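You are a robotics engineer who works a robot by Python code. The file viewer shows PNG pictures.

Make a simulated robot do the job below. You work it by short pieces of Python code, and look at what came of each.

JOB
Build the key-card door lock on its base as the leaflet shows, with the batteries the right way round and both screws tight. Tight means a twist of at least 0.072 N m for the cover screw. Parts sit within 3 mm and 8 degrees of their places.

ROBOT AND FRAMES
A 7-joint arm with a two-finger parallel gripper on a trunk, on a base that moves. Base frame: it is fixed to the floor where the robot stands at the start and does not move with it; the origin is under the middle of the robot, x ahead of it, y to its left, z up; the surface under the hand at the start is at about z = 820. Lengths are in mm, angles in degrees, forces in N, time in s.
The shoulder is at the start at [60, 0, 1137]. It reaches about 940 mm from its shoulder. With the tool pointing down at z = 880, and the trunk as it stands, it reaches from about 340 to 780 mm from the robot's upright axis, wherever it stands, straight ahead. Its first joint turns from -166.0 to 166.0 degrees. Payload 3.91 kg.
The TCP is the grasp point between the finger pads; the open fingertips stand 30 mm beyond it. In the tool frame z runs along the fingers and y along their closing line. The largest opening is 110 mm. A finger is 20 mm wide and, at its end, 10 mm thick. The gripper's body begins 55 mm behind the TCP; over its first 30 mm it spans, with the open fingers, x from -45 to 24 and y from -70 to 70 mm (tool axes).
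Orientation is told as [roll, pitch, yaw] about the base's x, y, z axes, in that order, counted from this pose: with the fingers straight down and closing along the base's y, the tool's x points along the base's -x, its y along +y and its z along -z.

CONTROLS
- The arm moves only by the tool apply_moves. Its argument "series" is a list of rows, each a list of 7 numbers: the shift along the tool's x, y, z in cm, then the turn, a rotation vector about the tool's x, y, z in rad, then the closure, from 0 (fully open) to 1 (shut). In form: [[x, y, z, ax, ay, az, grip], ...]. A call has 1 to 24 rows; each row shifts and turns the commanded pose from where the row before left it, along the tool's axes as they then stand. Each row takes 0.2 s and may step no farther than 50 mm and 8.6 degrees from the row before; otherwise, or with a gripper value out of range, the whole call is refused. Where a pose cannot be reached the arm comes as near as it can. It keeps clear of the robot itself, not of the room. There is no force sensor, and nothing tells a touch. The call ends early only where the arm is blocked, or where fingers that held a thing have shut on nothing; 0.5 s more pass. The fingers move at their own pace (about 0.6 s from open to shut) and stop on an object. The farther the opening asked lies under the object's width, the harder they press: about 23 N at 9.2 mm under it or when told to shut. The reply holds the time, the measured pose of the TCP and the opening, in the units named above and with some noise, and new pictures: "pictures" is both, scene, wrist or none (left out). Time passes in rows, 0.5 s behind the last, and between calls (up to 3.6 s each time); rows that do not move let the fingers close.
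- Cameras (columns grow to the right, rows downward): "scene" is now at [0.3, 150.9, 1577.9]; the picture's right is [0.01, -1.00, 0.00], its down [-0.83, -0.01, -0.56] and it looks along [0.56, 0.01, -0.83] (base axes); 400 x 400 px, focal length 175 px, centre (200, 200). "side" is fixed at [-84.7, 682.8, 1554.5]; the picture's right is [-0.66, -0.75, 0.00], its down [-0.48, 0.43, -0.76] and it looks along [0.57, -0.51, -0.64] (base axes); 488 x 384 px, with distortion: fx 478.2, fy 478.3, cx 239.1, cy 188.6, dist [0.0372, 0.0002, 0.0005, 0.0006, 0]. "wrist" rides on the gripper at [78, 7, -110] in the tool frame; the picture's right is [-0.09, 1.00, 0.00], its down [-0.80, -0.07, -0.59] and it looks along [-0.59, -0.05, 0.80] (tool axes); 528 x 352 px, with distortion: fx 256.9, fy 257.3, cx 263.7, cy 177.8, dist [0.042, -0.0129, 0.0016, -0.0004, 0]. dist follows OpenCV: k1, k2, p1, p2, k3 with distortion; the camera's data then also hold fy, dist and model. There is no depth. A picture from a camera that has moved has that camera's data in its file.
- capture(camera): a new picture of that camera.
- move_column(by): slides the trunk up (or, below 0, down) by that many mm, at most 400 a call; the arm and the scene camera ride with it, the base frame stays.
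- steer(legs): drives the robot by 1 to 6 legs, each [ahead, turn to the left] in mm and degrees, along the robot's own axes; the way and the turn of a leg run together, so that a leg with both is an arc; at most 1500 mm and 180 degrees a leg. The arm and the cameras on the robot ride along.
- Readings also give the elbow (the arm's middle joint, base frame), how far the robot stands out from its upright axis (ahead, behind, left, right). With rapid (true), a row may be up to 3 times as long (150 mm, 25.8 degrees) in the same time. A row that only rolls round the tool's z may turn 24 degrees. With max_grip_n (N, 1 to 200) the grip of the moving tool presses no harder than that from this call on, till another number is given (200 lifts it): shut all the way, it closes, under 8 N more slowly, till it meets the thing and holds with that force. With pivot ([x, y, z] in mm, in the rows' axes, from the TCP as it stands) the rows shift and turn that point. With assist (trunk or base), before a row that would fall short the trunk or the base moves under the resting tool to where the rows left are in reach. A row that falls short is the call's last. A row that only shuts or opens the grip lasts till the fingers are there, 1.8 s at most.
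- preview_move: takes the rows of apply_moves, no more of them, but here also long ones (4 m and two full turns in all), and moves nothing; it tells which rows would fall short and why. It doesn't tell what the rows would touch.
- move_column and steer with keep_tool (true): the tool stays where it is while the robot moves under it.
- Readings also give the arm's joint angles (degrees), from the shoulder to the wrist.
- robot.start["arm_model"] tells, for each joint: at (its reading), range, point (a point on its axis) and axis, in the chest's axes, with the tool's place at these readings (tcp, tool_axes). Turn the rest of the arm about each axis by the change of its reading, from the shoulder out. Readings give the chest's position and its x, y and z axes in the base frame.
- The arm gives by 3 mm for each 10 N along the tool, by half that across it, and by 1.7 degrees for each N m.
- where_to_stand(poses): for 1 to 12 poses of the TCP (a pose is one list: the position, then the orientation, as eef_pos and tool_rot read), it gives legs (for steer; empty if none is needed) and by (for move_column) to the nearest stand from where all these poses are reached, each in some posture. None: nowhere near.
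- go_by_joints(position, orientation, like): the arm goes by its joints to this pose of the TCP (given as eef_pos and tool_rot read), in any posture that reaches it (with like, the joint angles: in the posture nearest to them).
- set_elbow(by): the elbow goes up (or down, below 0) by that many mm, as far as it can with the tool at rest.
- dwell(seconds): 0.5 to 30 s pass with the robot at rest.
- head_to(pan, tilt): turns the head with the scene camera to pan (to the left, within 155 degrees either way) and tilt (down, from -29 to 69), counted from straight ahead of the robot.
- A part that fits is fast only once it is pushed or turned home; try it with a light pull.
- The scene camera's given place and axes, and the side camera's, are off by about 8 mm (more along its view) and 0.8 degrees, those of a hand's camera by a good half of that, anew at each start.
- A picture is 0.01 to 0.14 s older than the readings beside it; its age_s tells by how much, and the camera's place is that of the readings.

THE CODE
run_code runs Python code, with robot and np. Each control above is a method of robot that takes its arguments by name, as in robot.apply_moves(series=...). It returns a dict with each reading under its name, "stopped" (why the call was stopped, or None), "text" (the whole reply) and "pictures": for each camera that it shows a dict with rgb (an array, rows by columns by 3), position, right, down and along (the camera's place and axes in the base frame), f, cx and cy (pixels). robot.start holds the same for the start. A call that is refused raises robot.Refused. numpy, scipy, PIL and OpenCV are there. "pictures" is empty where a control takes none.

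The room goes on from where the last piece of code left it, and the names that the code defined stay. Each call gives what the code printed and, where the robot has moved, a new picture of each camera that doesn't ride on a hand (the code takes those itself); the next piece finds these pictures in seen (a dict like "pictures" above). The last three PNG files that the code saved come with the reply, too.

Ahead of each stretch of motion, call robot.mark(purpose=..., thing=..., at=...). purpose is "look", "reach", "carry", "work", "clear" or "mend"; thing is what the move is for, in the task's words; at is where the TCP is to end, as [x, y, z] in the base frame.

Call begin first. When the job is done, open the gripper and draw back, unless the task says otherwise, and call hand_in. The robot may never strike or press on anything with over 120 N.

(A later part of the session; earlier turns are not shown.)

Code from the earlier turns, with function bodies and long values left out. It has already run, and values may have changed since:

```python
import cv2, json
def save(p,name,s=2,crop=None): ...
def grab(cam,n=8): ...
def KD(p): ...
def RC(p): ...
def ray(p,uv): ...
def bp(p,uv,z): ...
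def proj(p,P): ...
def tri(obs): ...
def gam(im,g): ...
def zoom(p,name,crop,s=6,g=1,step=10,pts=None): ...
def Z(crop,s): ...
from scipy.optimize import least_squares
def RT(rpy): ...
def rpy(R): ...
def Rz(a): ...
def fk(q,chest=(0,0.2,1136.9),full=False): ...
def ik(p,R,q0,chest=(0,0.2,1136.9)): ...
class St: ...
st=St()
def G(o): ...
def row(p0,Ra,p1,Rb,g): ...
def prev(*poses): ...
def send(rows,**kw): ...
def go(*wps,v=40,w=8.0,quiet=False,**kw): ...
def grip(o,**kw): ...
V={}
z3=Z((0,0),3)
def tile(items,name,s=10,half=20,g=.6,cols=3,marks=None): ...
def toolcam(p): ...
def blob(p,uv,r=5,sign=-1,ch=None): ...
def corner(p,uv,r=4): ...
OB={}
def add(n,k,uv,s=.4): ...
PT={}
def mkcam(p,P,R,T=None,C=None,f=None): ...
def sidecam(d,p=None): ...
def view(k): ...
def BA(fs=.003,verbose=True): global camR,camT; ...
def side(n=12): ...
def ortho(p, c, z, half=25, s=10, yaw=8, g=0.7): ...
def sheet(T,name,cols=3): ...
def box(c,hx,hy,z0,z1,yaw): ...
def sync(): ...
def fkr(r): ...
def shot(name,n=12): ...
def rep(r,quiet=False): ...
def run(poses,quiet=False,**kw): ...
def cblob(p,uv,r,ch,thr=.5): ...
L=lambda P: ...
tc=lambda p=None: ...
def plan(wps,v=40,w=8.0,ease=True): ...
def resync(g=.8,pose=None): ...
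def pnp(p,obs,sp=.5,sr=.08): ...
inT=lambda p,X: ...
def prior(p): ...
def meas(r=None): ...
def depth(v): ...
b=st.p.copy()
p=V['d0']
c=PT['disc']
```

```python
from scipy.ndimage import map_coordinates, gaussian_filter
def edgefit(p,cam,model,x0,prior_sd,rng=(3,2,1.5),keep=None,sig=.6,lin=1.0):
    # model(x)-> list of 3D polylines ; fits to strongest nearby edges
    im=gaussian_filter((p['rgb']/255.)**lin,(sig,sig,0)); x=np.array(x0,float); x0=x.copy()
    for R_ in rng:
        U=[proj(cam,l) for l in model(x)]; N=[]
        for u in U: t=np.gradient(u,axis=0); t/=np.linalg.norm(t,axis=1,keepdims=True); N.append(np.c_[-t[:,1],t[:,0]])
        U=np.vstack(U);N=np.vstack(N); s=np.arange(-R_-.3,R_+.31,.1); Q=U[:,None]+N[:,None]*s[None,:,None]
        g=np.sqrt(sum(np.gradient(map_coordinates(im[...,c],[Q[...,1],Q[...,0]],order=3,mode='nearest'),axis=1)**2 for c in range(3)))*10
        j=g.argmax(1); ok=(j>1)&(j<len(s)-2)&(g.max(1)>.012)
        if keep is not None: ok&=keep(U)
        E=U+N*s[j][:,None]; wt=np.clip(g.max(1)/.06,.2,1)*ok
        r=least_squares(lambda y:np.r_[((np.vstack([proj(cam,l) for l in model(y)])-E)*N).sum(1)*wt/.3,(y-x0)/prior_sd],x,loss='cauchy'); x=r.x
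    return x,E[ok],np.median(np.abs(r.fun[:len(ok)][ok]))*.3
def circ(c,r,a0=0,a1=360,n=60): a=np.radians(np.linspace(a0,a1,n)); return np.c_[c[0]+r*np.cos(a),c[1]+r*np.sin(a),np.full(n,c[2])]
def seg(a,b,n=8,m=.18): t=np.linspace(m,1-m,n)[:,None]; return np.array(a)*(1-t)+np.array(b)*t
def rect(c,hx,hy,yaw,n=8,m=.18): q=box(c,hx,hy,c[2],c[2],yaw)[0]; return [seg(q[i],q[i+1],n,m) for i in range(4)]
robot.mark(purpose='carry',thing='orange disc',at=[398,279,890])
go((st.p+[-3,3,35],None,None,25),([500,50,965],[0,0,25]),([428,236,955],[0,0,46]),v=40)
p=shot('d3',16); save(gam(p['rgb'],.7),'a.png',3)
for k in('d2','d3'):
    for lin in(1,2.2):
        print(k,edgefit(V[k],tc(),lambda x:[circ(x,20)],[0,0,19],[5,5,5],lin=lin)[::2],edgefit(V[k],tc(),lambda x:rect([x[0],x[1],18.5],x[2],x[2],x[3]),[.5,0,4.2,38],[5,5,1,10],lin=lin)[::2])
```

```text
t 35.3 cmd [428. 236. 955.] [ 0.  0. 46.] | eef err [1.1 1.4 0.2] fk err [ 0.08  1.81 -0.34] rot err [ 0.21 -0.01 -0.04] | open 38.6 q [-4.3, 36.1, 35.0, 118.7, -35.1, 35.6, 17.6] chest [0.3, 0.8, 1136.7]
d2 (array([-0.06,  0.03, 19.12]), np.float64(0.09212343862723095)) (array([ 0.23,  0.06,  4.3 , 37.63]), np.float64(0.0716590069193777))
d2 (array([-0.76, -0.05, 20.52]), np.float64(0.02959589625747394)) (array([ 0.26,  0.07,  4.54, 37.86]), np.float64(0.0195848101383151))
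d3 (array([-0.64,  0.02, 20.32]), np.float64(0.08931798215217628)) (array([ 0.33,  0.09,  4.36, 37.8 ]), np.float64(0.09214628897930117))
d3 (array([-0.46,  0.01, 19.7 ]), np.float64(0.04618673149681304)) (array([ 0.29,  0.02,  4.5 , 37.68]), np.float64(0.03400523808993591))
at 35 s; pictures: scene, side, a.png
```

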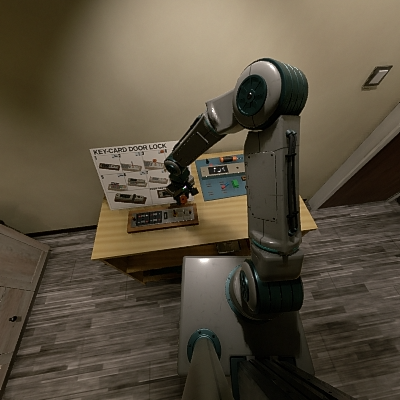

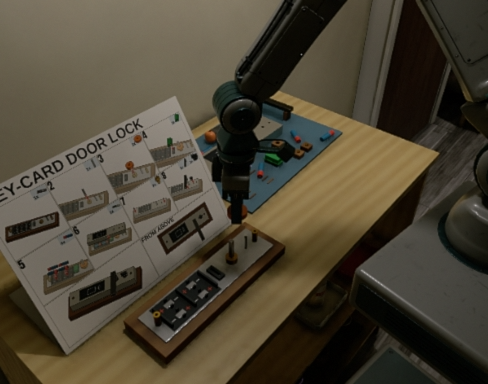

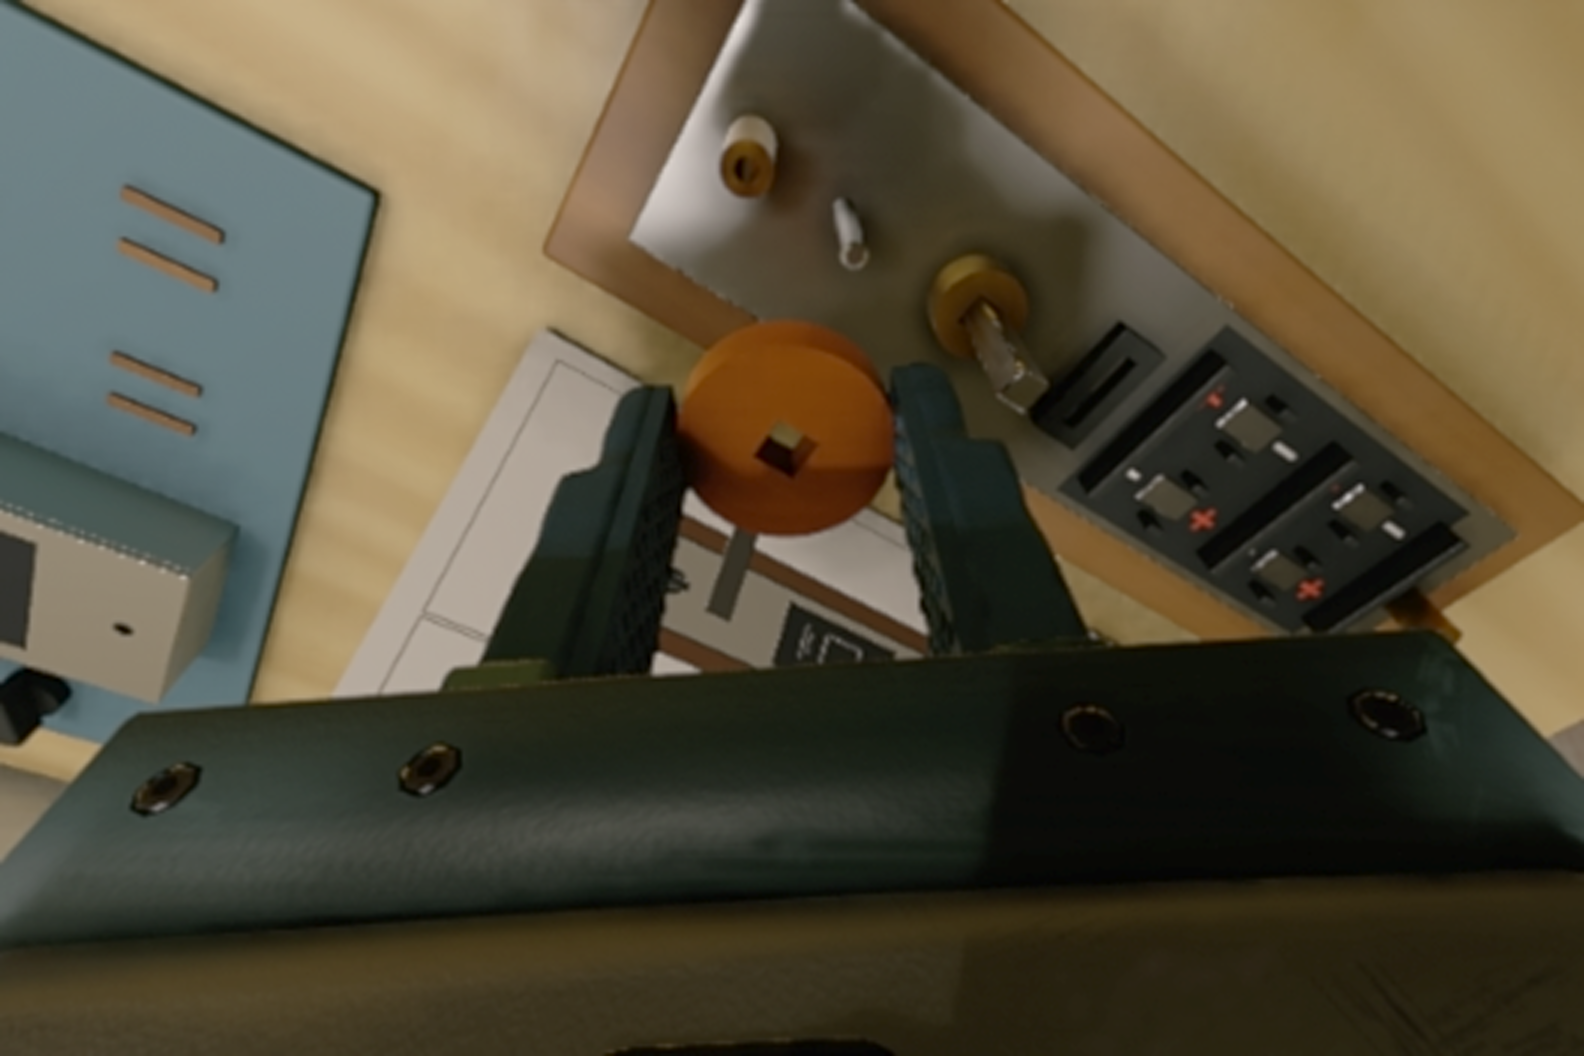

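```python
p=V['d3']
for n,uv in {'r5':z3(171,214),'r6':z3(166,264),'r7':z3(155,374),'r8':z3(150,413),'pin':z3(854,255),'postR':z3(746,168),'plFR':z3(628,239),'x3':z3(1203,520),'x4':z3(1310,589),'m1':z3(1285,451),'x1':z3(1215,399),'plNL':z3(1517,536),'spT':z3(1023,389)}.items(): add(n,'d3',uv,.45)
add('covL','d3',blob(p,z3(123,629),6),.3)
z2=Z((0,0),2); q=V['b8']
for n,uv in {'r5':z2(167,182),'r6':z2(191,192),'r1':z2(43,194),'pin':z2(387,198),'postR':z2(301,178),'x1':z2(781,18),'x3':z2(847,67),'x4':z2(1022,49),'spT':z2(523,247),'lf3':z2(678,186),'plNR':z2(165,27)}.items(): add(n,'b8',uv,.5)
add('lf1','b8',blob(q,z2(650,231),4),.25)
BA(verbose=['hub','postR','pin','plNR','plFR','plNL','x1','x3','x4','m1','spT','covL'])
p=V['d3']; x,E,r=edgefit(p,p,lambda x:rect([x[0],x[1],PT['spT'][2]],x[2],x[2],x[3]),[*PT['spT'][:2],4,8],[2,2,.3,3],rng=(1.5,1)); print(x,r)
sheet([ortho(p,PT['hub'],PT['spT'][2],15,16),ortho(p,PT['hub'],PT['hub'][2],15,16)],'a.png',2)
```

```text
rms 0.47493077479052054 camT [  70.86    7.1  -101.59] x [ 1.02  0.58 10.63  0.42 -0.24 -0.01 -0.14 -0.47  0.77 -0.61] sd [0.16 0.31 0.51 0.08 0.05 0.04 0.17 0.13 0.14 0.44]
S [-3.58  1.04 -3.43 -0.37 -0.05  0.18]
b0 [-0.24 -0.09  0.34 -0.02  0.03 -0.09] [-1.51  0.82 -0.26]
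b1 [ 0.07 -0.13  0.38  0.01 -0.03 -0.03] [0.19 0.34 0.01]
b8 [-0.11  0.19 -0.14 -0.03  0.03  0.02] [0.05 0.44 0.06]
d0 [-0.1  -0.32 -0.04 -0.02 -0.    0.  ] [ 0.05 -1.25  0.26]
d3 [ 0.03 -0.34 -0.7  -0.04 -0.    0.  ] [ 0.4   0.96 -0.65]
w0 [ 0.    0.05  0.11  0.05  0.   -0.  ] [ 0.33 -0.32  0.36]
w1 [-0.01  0.15  0.09  0.04 -0.01  0.04] [ 0.44 -0.36 -0.06]
w2 [ 0.17  0.26 -0.01  0.04 -0.01  0.03] [ 0.21  0.47 -0.01]
w3 [-0.16  0.17 -0.03  0.    0.01 -0.02] [-0.27  0.91  0.52]
w5 [ 0.07 -0.09  0.05 -0.03 -0.02 -0.  ] [-0.08 -0.39  0.25]
w6 [ 0.27  0.09 -0.21  0.01 -0.03  0.01] [ 1.85 -0.88  0.62]
covL [665.88 141.19 857.12] sd [0.42 0.35 0.53] res 0.2
hub [398.23 278.93 859.16] sd [0.46 0.25 0.42] res 0.24
pin [404.38 236.21 882.81] sd [0.35 0.23 0.37] res 0.44
plNR [373.87 188.62 847.46] sd [0.4  0.35 0.48] res 0.14
plFR [446.01 198.21 848.25] sd [0.6  0.35 1.06] res 0.35
x1 [372.07 354.62 847.9 ] sd [0.4 0.4 0.5] res 1.35
x3 [398.21 393.37 847.33] sd [0.43 0.47 0.45] res 0.29
x4 [390.52 448.62 847.56] sd [0.45 0.65 0.51] res 0.32
m1 [367.6  389.23 846.9 ] sd [0.39 0.58 0.71] res 0.31
postR [408.19 208.4  874.14] sd [0.32 0.23 0.37] res 0.34
plNL [334.28 478.15 846.38] sd [0.53 0.82 0.72] res 0.32
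spT [397.82 278.91 902.53] sd [0.4  0.33 0.44] res 0.11
[397.35 279.08   3.95   7.58] 0.08460855312194769
at 35 s; pictures: a.png
```

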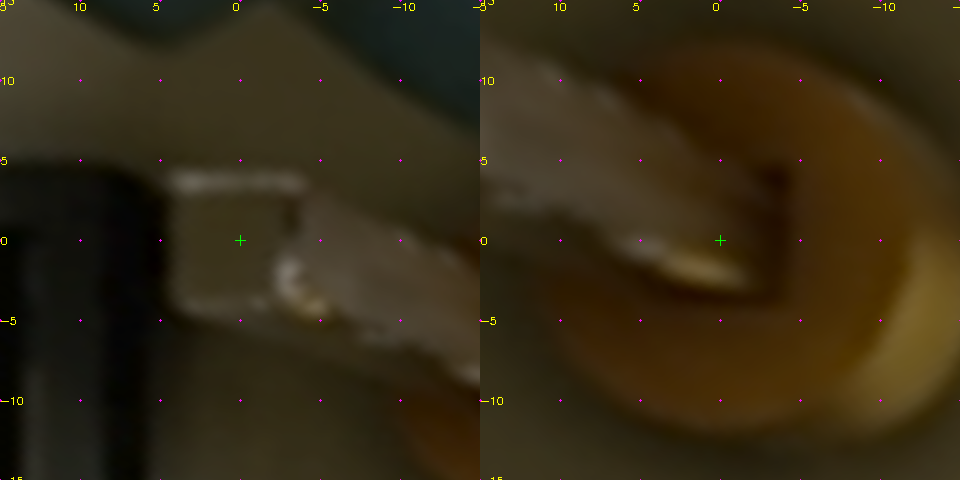

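```python
def patch(p,X,h,s=5):
    a=np.arange(-h*s,h*s+1)/s; A,B=np.meshgrid(a,a,indexing='ij'); uv=proj(p,np.stack([A,B,A*0],-1).reshape(-1,3)+X).reshape(len(a),len(a),2).astype(np.float32)
    return cv2.remap(p['rgb'].astype(np.float32),uv[...,0],uv[...,1],cv2.INTER_CUBIC)
def track(p,names,refs=None,thr=.8,h=6,m=4,verbose=True):
    out=[]
    for n in names:
        X=PT[n]; uv=proj(p,X)
        if not(10<uv[0]<518 and 10<uv[1]<235-uv[0]*.066): continue
        d=X-p['position']; d/=np.linalg.norm(d); res=[]
        for k in OB[n]:
            if k=='S' or (refs and k not in refs) or V[k] is p: continue
            e=X-V[k]['position']; ang=np.degrees(np.arccos(np.clip(d@e/np.linalg.norm(e),-1,1)))
            if ang>35 or np.linalg.norm(e)>1.8*np.linalg.norm(X-p['position']): continue
            T=patch(V[k],bp(V[k],OB[n][k][0],X[2]),h); I=patch(p,X,h+m); c=cv2.matchTemplate(I,T,cv2.TM_CCOEFF_NORMED); i,j=np.unravel_index(c.argmax(),c.shape)
            if 0<i<c.shape[0]-1 and 0<j<c.shape[1]-1: res.append((c.max()-ang*.003,c.max(),k,np.array([i/5-m,j/5-m,0])))
        if res:
            b=max(res,key=lambda r:r[0])
            if b[1]>thr: out.append((n,proj(p,X+b[3]))); verbose and print(' ',n,b[2],round(float(b[1]),2),b[3][:2],end=';')
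    verbose and print(); return out
BASEF=['postR','pin','plFR','plNR','x1','x3','x4','m1','r5','r6','r7','r8']
resync(.8,(V['d3']['P'],V['d3']['R']))
go(([398,279.1,937.5],[0,0,45.8]),v=22)
p=shot('d4'); pnp(p,track(p,BASEF)); print(p['P'],rpy(p['R'])); save(gam(p['rgb'],.7),'a.png',3)
```

```text
t 36.6 cmd [398.  279.1 937.5] [ 0.   0.  45.8] | eef err [0.  0.3 1.7] fk err [1.04 0.24 1.74] rot err [-0.29 -0.01  0.01] | open 38.6 q [-12.2, 38.4, 33.8, 118.4, -38.1, 34.5, 27.0] chest [0.4, 0.4, 1138.5]
  postR b0 0.92 [ 1.  -0.2];  plFR b0 0.99 [ 1.2 -0.4];  x1 b0 0.94 [0.8 0.6];  x3 d3 0.98 [1. 1.];  x4 d3 1.0 [0.8 0.8];  m1 d3 0.99 [0.6 1. ];
pnp [-0.55  0.05 -0.96 -0.    0.02  0.01] res 0.29 P-cmd [0.08 0.24 0.88]
[398.08 279.34 938.38] [-0.2   0.21 45.81]
at 37 s; pictures: scene, side, a.png
```

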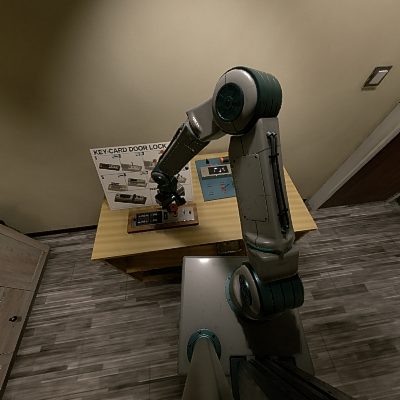

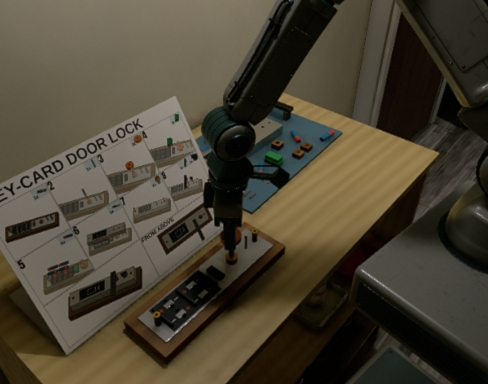

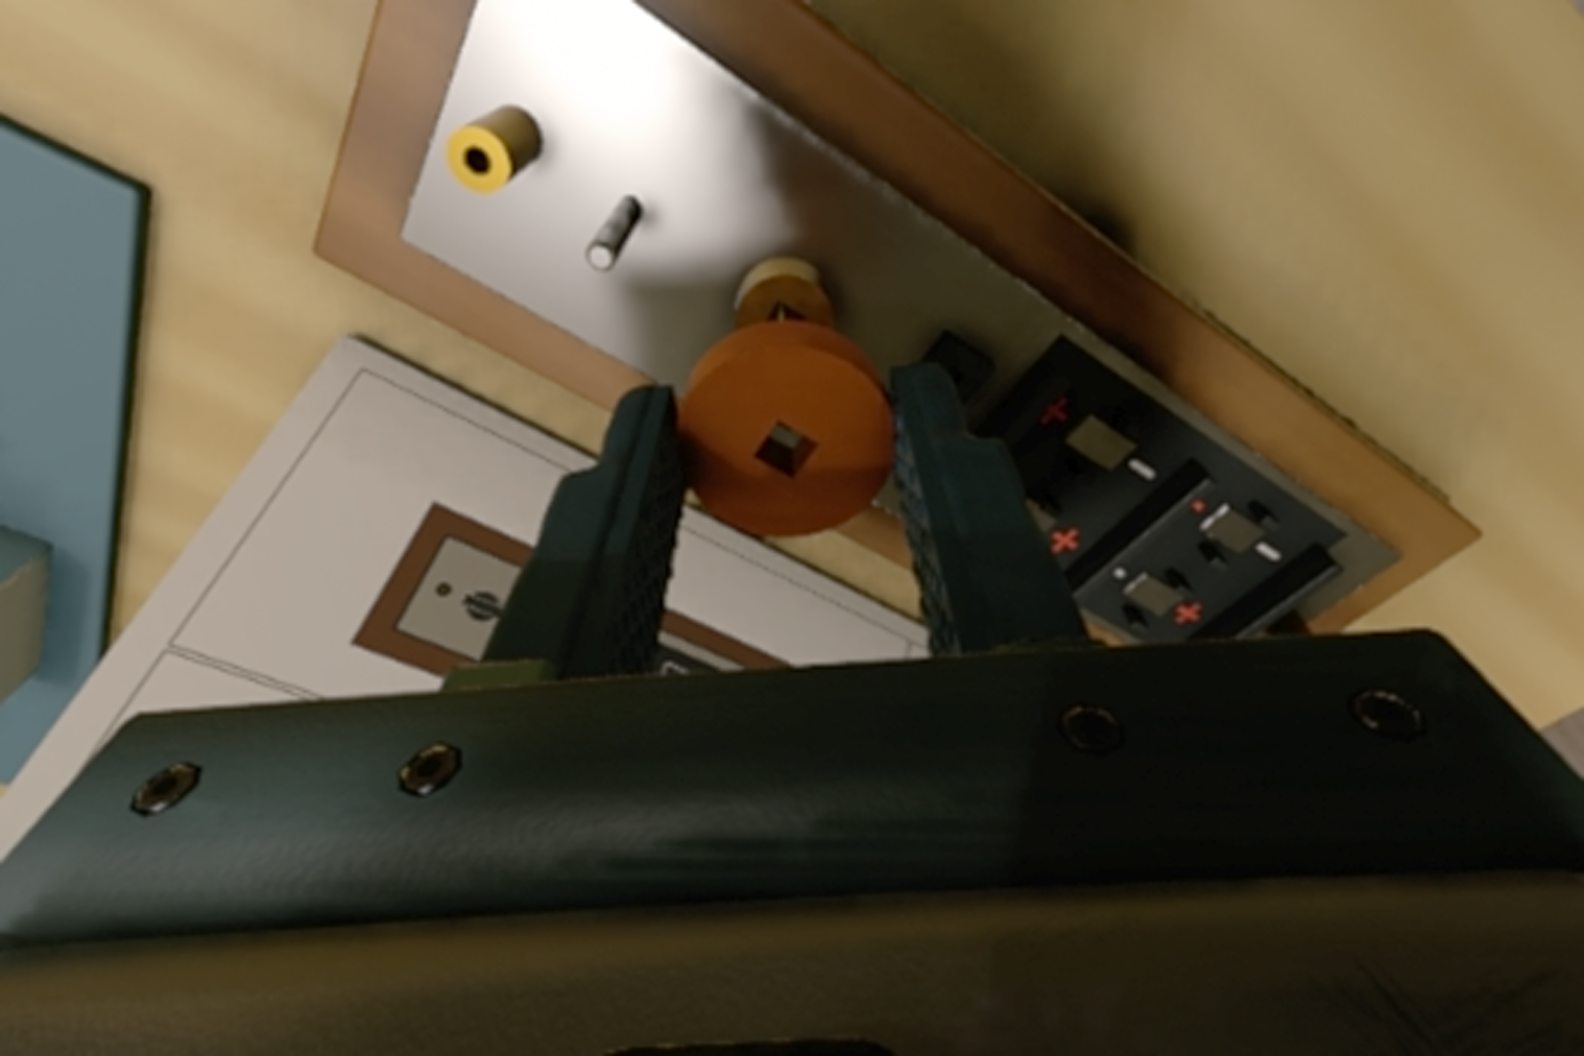

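```python
go((st.p+[0,0,-14],),v=5)
p=shot('d5'); pnp(p,track(p,BASEF)); print(p['P'])
tile([(V[k],(260,140)) for k in('d4','d5')],'a.png',6,55,.6,2)
```

```text
t 37.8 cmd [398.  279.1 923.5] [ 0.   0.  45.8] | eef err [0.7 0.8 0.7] fk err [0.49 0.06 1.33] rot err [-0.26  0.01  0.05] | open 38.6 q [-13.5, 39.9, 32.1, 118.5, -39.5, 32.7, 28.1] chest [0.4, 0.4, 1138.4]
  postR b0 0.92 [0.6 0.4];  pin b0 0.81 [-0.4 -1.8];  plFR b0 0.99 [0.4 0.2];  x1 b0 0.92 [0.6 0.6];  x3 d3 0.98 [0.6 0.8];  m1 d3 0.99 [0.4 0.8];
pnp [-0.37 -0.04 -0.29 -0.09  0.    0.  ] res 3.48 P-cmd [0.31 0.13 0.39]
[398.31 279.23 923.89]
at 38 s; pictures: scene, side, a.png
```

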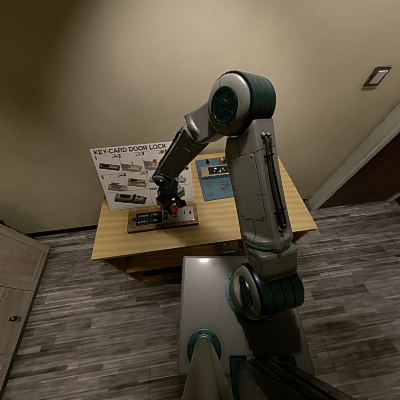

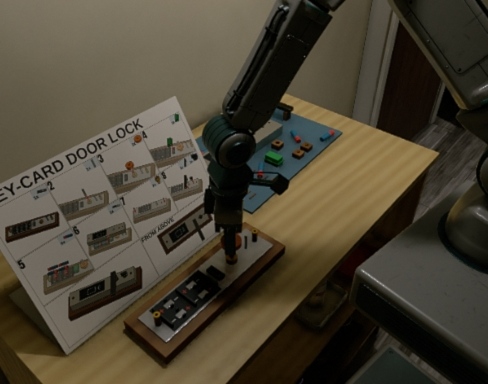

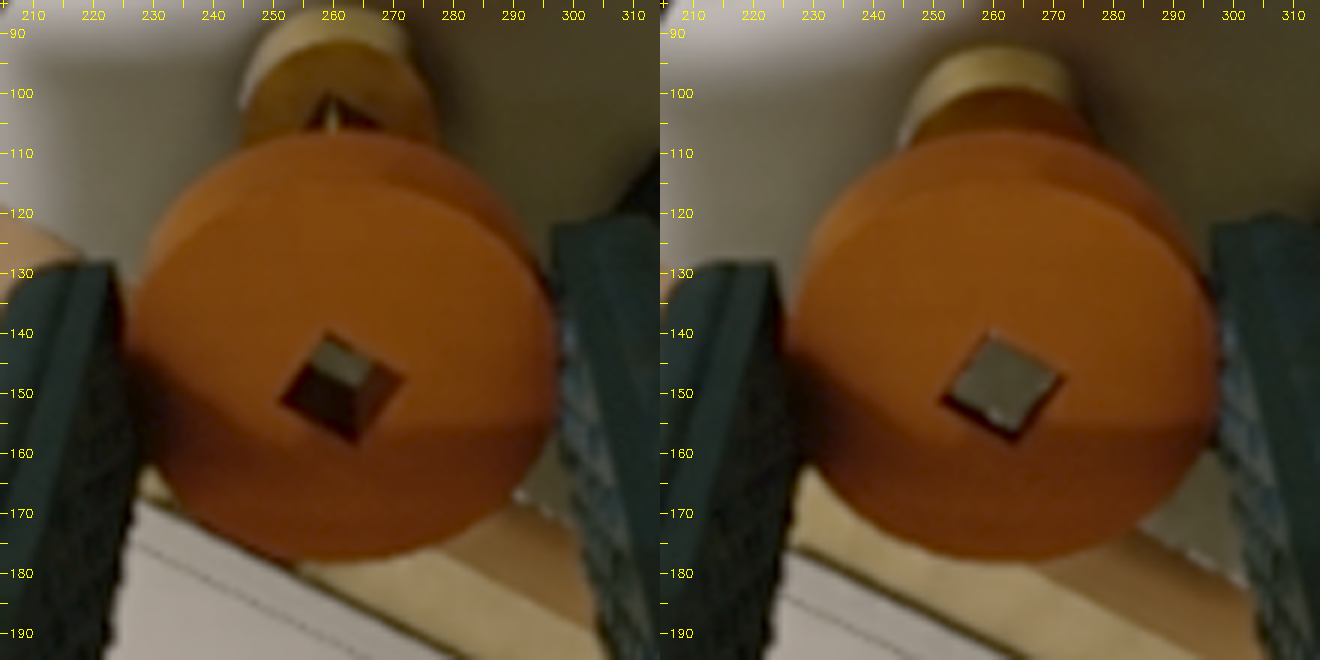

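```python
BASEF=['postR','plFR','plNR','x1','x3','x4','m1','r5','r6','r7','r8']
robot.mark(purpose='work',thing='orange disc',at=[398,279,886])
go(([398,279,895],None,None,12),([398,279,885],None,None,5))
p=shot('d6'); pnp(p,track(p,BASEF,verbose=False),1,.2); print(p['P'])
go(([398,279,892.6],),v=5)
p=shot('d7'); pnp(p,track(p,BASEF,verbose=False),1,.2); print(p['P'])
tile([(V[k],(240,130)) for k in('d6','d7')],'a.png',4,100,.6,2)
sheet([ortho(V[k],[592,-30],849,35,7) for k in('w2','w3','w6','w5','w1')]+[ortho(view('S'),[592,-30],849,35,7)],'b.png')
```

```text
t 39.4 cmd [398. 279. 885.] [ 0.   0.  45.8] | eef err [-1.5 -1.   4.3] fk err [-0.97 -0.79  4.79] rot err [-0.25  0.03  0.  ] | open 38.6 q [-16.9, 43.8, 27.8, 118.0, -42.6, 28.7, 30.9] chest [-1.0, -1.3, 1137.7]
pnp [ 1.07  0.24 -0.5   0.08 -0.12  0.11] res 1.12 P-cmd [-0.13 -0.57  4.39]
[397.87 278.43 889.39]
t 40.4 cmd [398.  279.  892.6] [ 0.   0.  45.8] | eef err [ 1.  -0.2  0.4] fk err [ 1.37 -1.58  0.81] rot err [-0.27 -0.02  0.01] | open 38.3 q [-16.5, 43.2, 28.1, 118.2, -42.3, 29.0, 30.5] chest [0.7, -0.6, 1137.5]
pnp [-0.27 -0.23 -0.87  0.09 -0.07  0.08] res 0.99 P-cmd [ 0.77 -1.2  -0.24]
[398.77 277.8  892.36]
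at 40 s; pictures: scene, side, a.png, b.png
```

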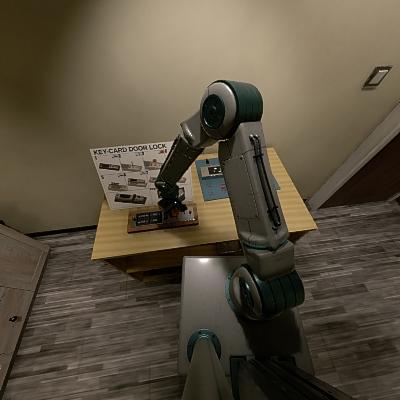

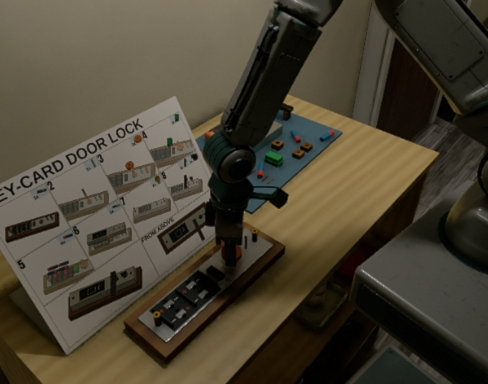

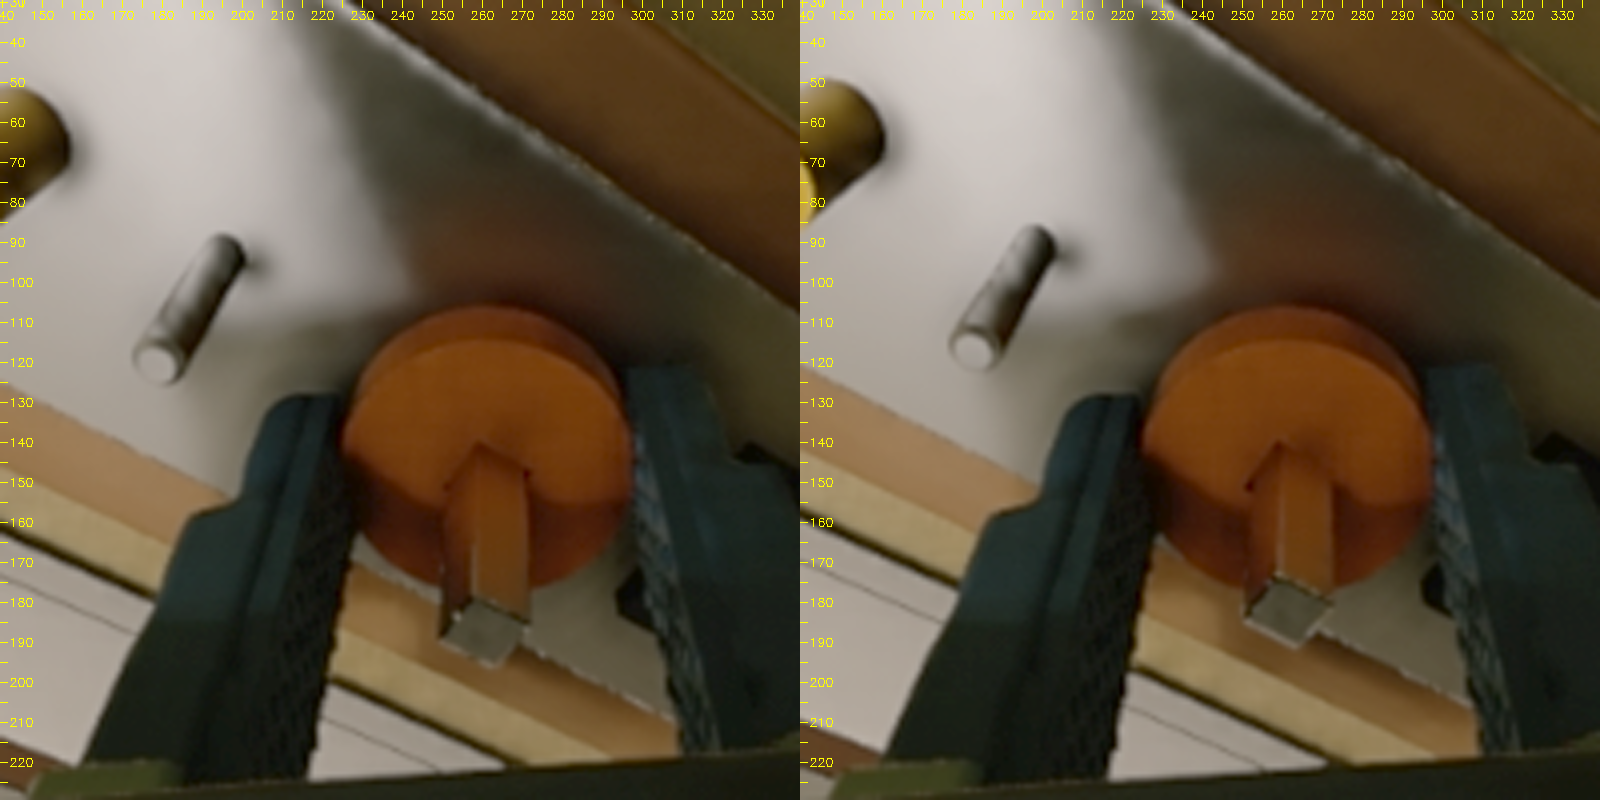

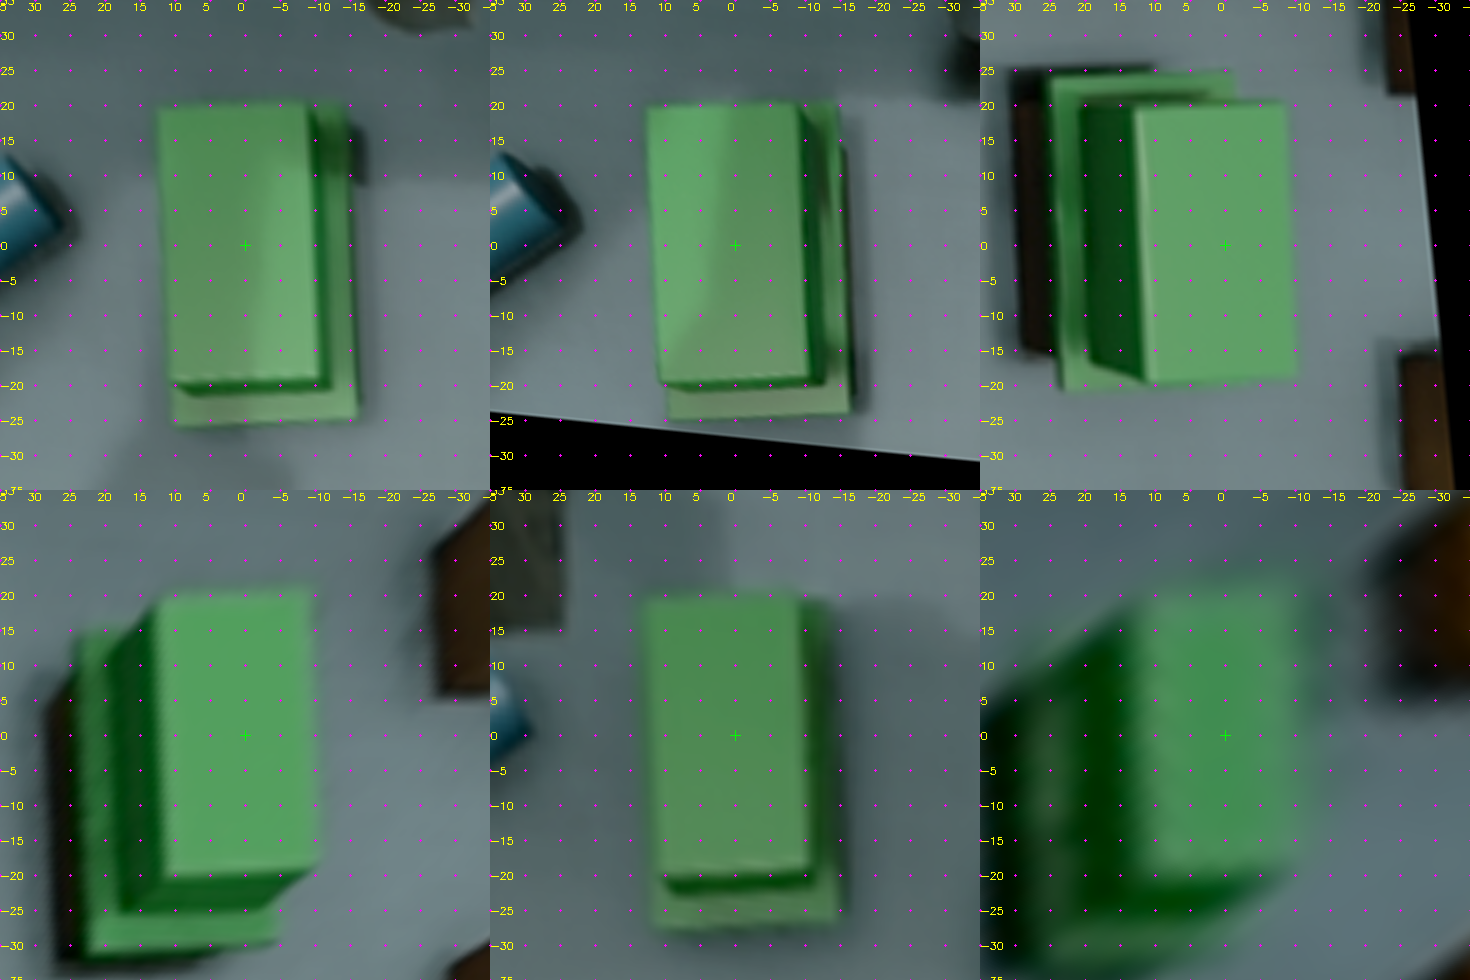

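```python
def multifit(ks,model,x0,sd,rng=(3,2,1.5),sig=.6,keep=None):
    x=np.array(x0,float); x0=x.copy(); ps=[view(k) if isinstance(k,str) else k for k in ks]; ims=[gaussian_filter(p['rgb']/255.,(sig,sig,0)) for p in ps]
    for R_ in rng:
        D=[]
        for p,im in zip(ps,ims):
            U=[proj(p,l) for l in model(x,p)]; N=[]
            for u in U: t=np.gradient(u,axis=0); t/=np.linalg.norm(t,axis=1,keepdims=True)+1e-9; N.append(np.c_[-t[:,1],t[:,0]])
            U=np.vstack(U);N=np.vstack(N); s=np.arange(-R_-.3,R_+.31,.1); Q=U[:,None]+N[:,None]*s[None,:,None]
            g=np.sqrt(sum(np.gradient(map_coordinates(im[...,c],[Q[...,1],Q[...,0]],order=3,mode='nearest'),axis=1)**2 for c in range(3)))*10
            j=g.argmax(1); ok=(j>1)&(j<len(s)-2)&(g.max(1)>.012)&(U[:,0]>2)&(U[:,1]>2)&(U[:,0]<im.shape[1]-3)
            if keep: ok&=keep(U,p)
            D.append((U+N*s[j][:,None],N,np.clip(g.max(1)/.06,.2,1)*ok))
        r=least_squares(lambda y:np.concatenate([((np.vstack([proj(p,l) for l in model(y,p)])-E)*N).sum(1)*wt/.3 for p,(E,N,wt) in zip(ps,D)]+[(y-x0)/sd]),x,loss='cauchy'); x=r.x
    return x
gm=multifit(['w2','w3','w5','w6'],lambda x,p:rect(x[:3],x[3],x[4],x[5]),[592,-29,849,20,10.5,10],[3,3,3,1,1,3]); print('module',gm)
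gp=multifit(['w2','w3','w5','w6'],lambda x,p:[rect(x[:3],x[3],x[4],x[5])[i] for i in([2,1] if p['position'][1]<-30 else [2,3])],[592,-29,835.5,23,13,10],[.5,3,3,1,1,3],rng=(2,1.5)); print('pcb',gp)
go(([398,279.2,888.8],),v=5,quiet=True)
robot.mark(purpose='clear',thing='orange disc',at=[398,279,945])
run([(st.p,st.R,G(50))]+plan([([398,279.2,945],None,50)],v=28),quiet=True)
shot('d8')
robot.mark(purpose='reach',thing='green module',at=[float(gm[0]),float(gm[1]),868.])
go(([500,90,950],[0,0,78],54),([gm[0],gm[1],897],[0,0,90+gm[5]],54)))
p=shot('g0',16); save(gam(p['rgb'],.7),'a.png',3); save(gam(V['d8']['rgb'],.6),'b.png',3)
```

```text
Traceback (most recent call last):
  File "code37", line 23
    go(([500,90,950],[0,0,78],54),([gm[0],gm[1],897],[0,0,90+gm[5]],54)))
                                                                        ^
SyntaxError: unmatched ')'
at 40 s; pictures: none, as the robot has not moved
```

```python
def multifit(ks,model,x0,sd,rng=(3,2,1.5),sig=.6,keep=None):
    x=np.array(x0,float); x0=x.copy(); ps=[view(k) if isinstance(k,str) else k for k in ks]; ims=[gaussian_filter(p['rgb']/255.,(sig,sig,0)) for p in ps]
    for R_ in rng:
        D=[]
        for p,im in zip(ps,ims):
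            U=[proj(p,l) for l in model(x,p)]; N=[]
            for u in U: t=np.gradient(u,axis=0); t/=np.linalg.norm(t,axis=1,keepdims=True)+1e-9; N.append(np.c_[-t[:,1],t[:,0]])
            U=np.vstack(U);N=np.vstack(N); s=np.arange(-R_-.3,R_+.31,.1); Q=U[:,None]+N[:,None]*s[None,:,None]
            g=np.sqrt(sum(np.gradient(map_coordinates(im[...,c],[Q[...,1],Q[...,0]],order=3,mode='nearest'),axis=1)**2 for c in range(3)))*10
            j=g.argmax(1); ok=(j>1)&(j<len(s)-2)&(g.max(1)>.012)&(U[:,0]>2)&(U[:,1]>2)&(U[:,0]<im.shape[1]-3)
            if keep: ok&=keep(U,p)
            D.append((U+N*s[j][:,None],N,np.clip(g.max(1)/.06,.2,1)*ok))
        r=least_squares(lambda y:np.concatenate([((np.vstack([proj(p,l) for l in model(y,p)])-E)*N).sum(1)*wt/.3 for p,(E,N,wt) in zip(ps,D)]+[(y-x0)/sd]),x,loss='cauchy'); x=r.x
    return x
gm=multifit(['w2','w3','w5','w6'],lambda x,p:rect(x[:3],x[3],x[4],x[5]),[592,-29,849,20,10.5,10],[3,3,3,1,1,3]); print('module',gm)
gp=multifit(['w2','w3','w5','w6'],lambda x,p:[rect(x[:3],x[3],x[4],x[5])[i] for i in([2,1] if p['position'][1]<-30 else [2,3])],[592,-29,835.5,23,13,10],[.5,3,3,1,1,3],rng=(2,1.5)); print('pcb',gp)
assert np.linalg.norm(gm[:3]-[592,-29,849])<3
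go(([398,279.2,888.8],),v=5,quiet=True)
robot.mark(purpose='clear',thing='orange disc',at=[398,279,945])
run([(st.p,st.R,G(50))]+plan([([398,279.2,945],None,50)],v=28),quiet=True)
shot('d8')
robot.mark(purpose='reach',thing='green module',at=[float(gm[0]),float(gm[1]),868.])
go(([500,90,950],[0,0,78],54),([gm[0],gm[1],897],[0,0,90+gm[5]],54))
p=shot('g0',16); save(gam(p['rgb'],.7),'a.png',3); save(gam(V['d8']['rgb'],.6),'b.png',3)
```

```text
module [592.24 -28.86 848.9   19.68  10.78  10.36]
pcb [591.94 -29.16 836.72  23.26  13.42  10.33]
t 45.2 cmd [592.24 -28.86 897.  ] [  0.     0.   100.36] | eef err [-0.04 -0.64  2.3 ] fk err [ 1.42 -1.6   1.42] rot err [-0.19  0.47  0.2 ] | open 53.8 q [33.0, 56.4, 43.1, 98.0, -50.7, 47.7, -66.4] chest [0.8, 0.1, 1136.2]
at 45 s; pictures: scene, side, a.png, b.png
```

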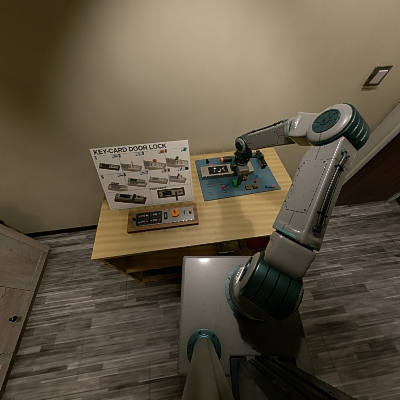

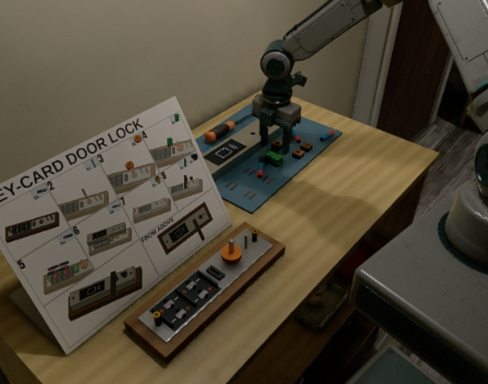

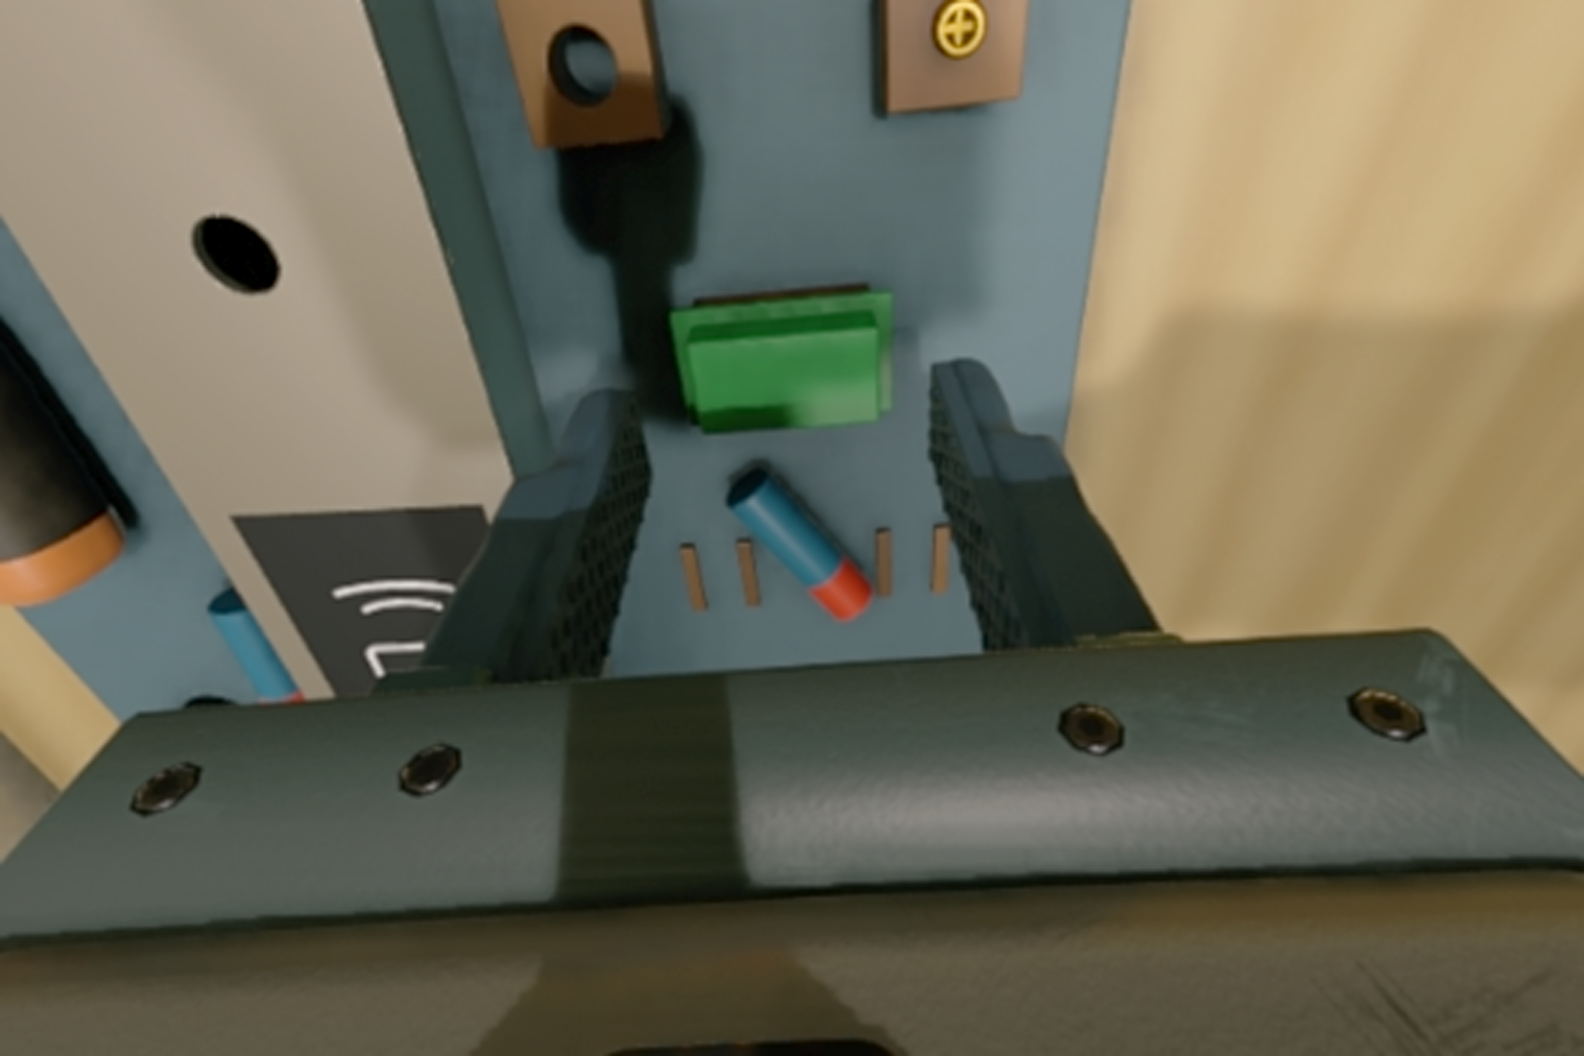

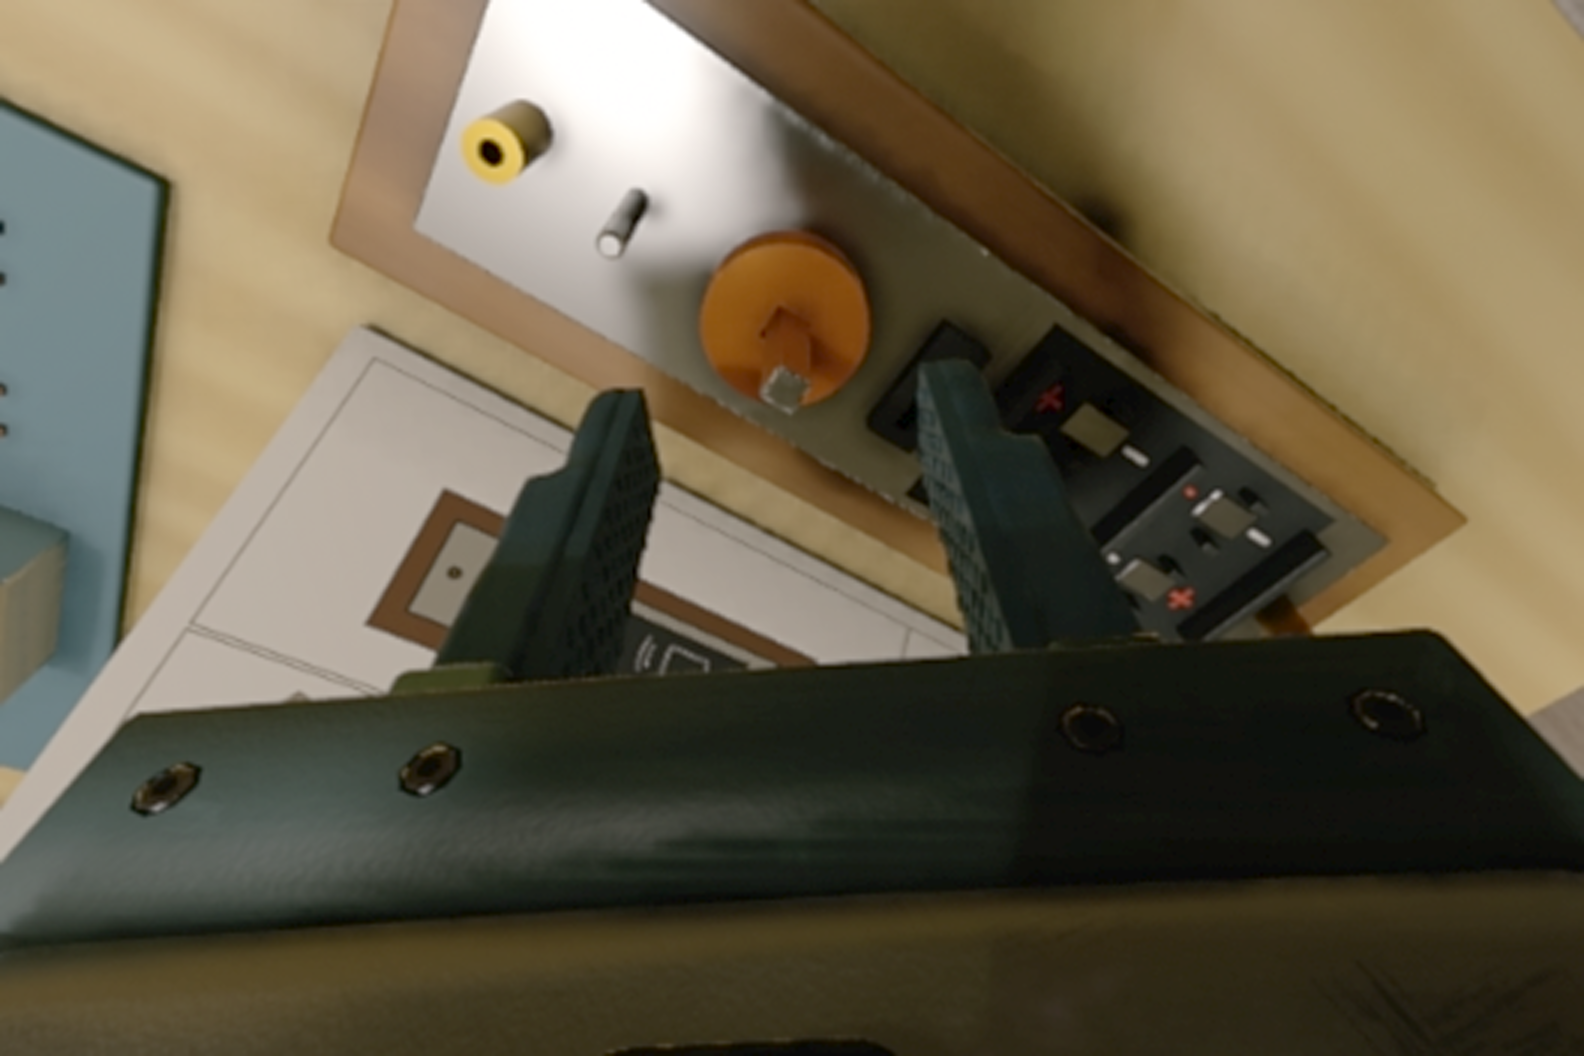

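```python
p=V['g0']
for n,uv in track(p,['r1','r2','r3','r4','covBig','pan1','pan2','scrL'],thr=.7,h=9): print(n,uv*3+1.5)
for n,uv in {'r1':z3(941,560),'r2':z3(883,565),'r3':z3(749,574),'r4':z3(694,579),'pan1':z3(483,505),'pan2':z3(230,517),'scrL':z3(960,28)}.items(): add(n,'g0',uv,.5)
x,_,_=edgefit(p,p,lambda x:[circ([x[0],x[1],PT['covBig'][2]],x[2])],[*PT['covBig'][:2],6.5],[5,5,1]); add('covBig','g0',z3(236,255),.3); print(x,proj(p,[x[0],x[1],PT['covBig'][2]]),z3(236,255))
for k in('d4','d8'):
    for n,uv in track(V[k],BASEF,verbose=False): add(n,k,uv,.4)
add('pin','d4',z3(601,257)); add('pin','d8',z3(611,244))
BA(verbose=['hub','postR','pin','covBig','scrL','r3'])
gm=multifit(['w2','w3','w5','w6','g0'],lambda x,p:rect(x[:3],x[3],x[4],x[5]),gm,[3,3,3,1,1,3]); print('module',gm)
so=multifit(['b0','b1','b8','d3'],lambda x,p:rect(x[:3],x[3],x[4],8),[392,323.5,854,18,7],[3,3,3,2,2],rng=(2,1.5,1.5)); print('socket',so,L(so[:3]-PT['hub']))
sheet([ortho(V[k],so,so[2],(25,18),11,g=.45) for k in('b0','b1','b8','d3')],'b.png',4)
```

```text
r2 w2 0.94 [ 0.8 -1.2];  r3 w3 0.96 [ 0.6 -0.6];  r4 w3 0.96 [0.2 1.4];  pan1 w1 0.86 [3.2 0. ];  pan2 w1 0.99 [ 0.  -0.2];
r2 [883.04 561.45]
r3 [748.34 572.99]
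r4 [694.34 582.52]
pan1 [464.59 503.03]
pan2 [232.31 514.53]
[692.48 -48.06   6.91] [78.35 84.84] (78.16666666666667, 84.5)
rms 0.4997669835990562 camT [  71.04    7.12 -101.52] x [ 1.02  0.4  10.58  0.46 -0.24 -0.05 -0.08 -0.46  0.78 -0.5 ] sd [0.16 0.28 0.47 0.07 0.05 0.04 0.16 0.13 0.12 0.39]
S [-3.55  0.34 -4.25 -0.34 -0.04  0.14]
b0 [-0.05 -0.08  0.63 -0.    0.04 -0.09] [-1.32  0.84  0.04]
b1 [ 0.08 -0.1   0.49  0.01 -0.03 -0.04] [0.2  0.36 0.12]
b8 [-0.1   0.2  -0.06 -0.02  0.02  0.01] [0.05 0.45 0.14]
d0 [-0.12 -0.25 -0.04 -0.01 -0.    0.  ] [ 0.03 -1.18  0.25]
d3 [ 0.26 -0.4  -0.48 -0.03 -0.01  0.01] [ 0.63  0.9  -0.43]
d4 [-0.4   0.04 -0.53 -0.01  0.01 -0.02] [0.23 0.23 1.32]
d8 [-0.18 -0.05 -0.08 -0.    0.01  0.  ] [ 0.77 -0.12  0.73]
g0 [-0.04 -0.26  0.2   0.    0.01  0.01] [ 0.77 -1.58  2.06]
w0 [-0.04  0.09  0.07  0.06  0.02 -0.  ] [ 0.28 -0.28  0.32]
w1 [-0.03  0.18  0.06  0.04 -0.01  0.04] [ 0.42 -0.32 -0.08]
w2 [ 0.2   0.36 -0.04  0.04 -0.02  0.02] [ 0.23  0.57 -0.04]
w3 [-0.1   0.25 -0.05  0.   -0.   -0.02] [-0.21  0.99  0.51]
w5 [ 0.11 -0.13  0.09 -0.03 -0.03 -0.01] [-0.04 -0.43  0.29]
w6 [ 0.45  0.12 -0.21  0.01 -0.04  0.02] [ 2.03 -0.85  0.62]
covBig [692.42 -48.55 857.56] sd [0.36 0.25 0.53] res 0.13
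scrL [568.69 -94.12 844.09] sd [0.24 0.22 0.78] res 0.55
r3 [596.49  41.19 829.4 ] sd [0.25 0.25 0.45] res 0.39
hub [398.54 279.04 859.1 ] sd [0.43 0.23 0.42] res 0.25
pin [404.77 236.23 882.74] sd [0.27 0.19 0.36] res 0.44
postR [408.53 208.39 874.04] sd [0.26 0.2  0.36] res 0.32
module [592.29 -28.75 848.93  19.66  10.78  10.26]
socket [392.06 324.4  854.34  18.06   7.81] [-0.1  45.82 -4.76]
at 45 s; pictures: b.png
```

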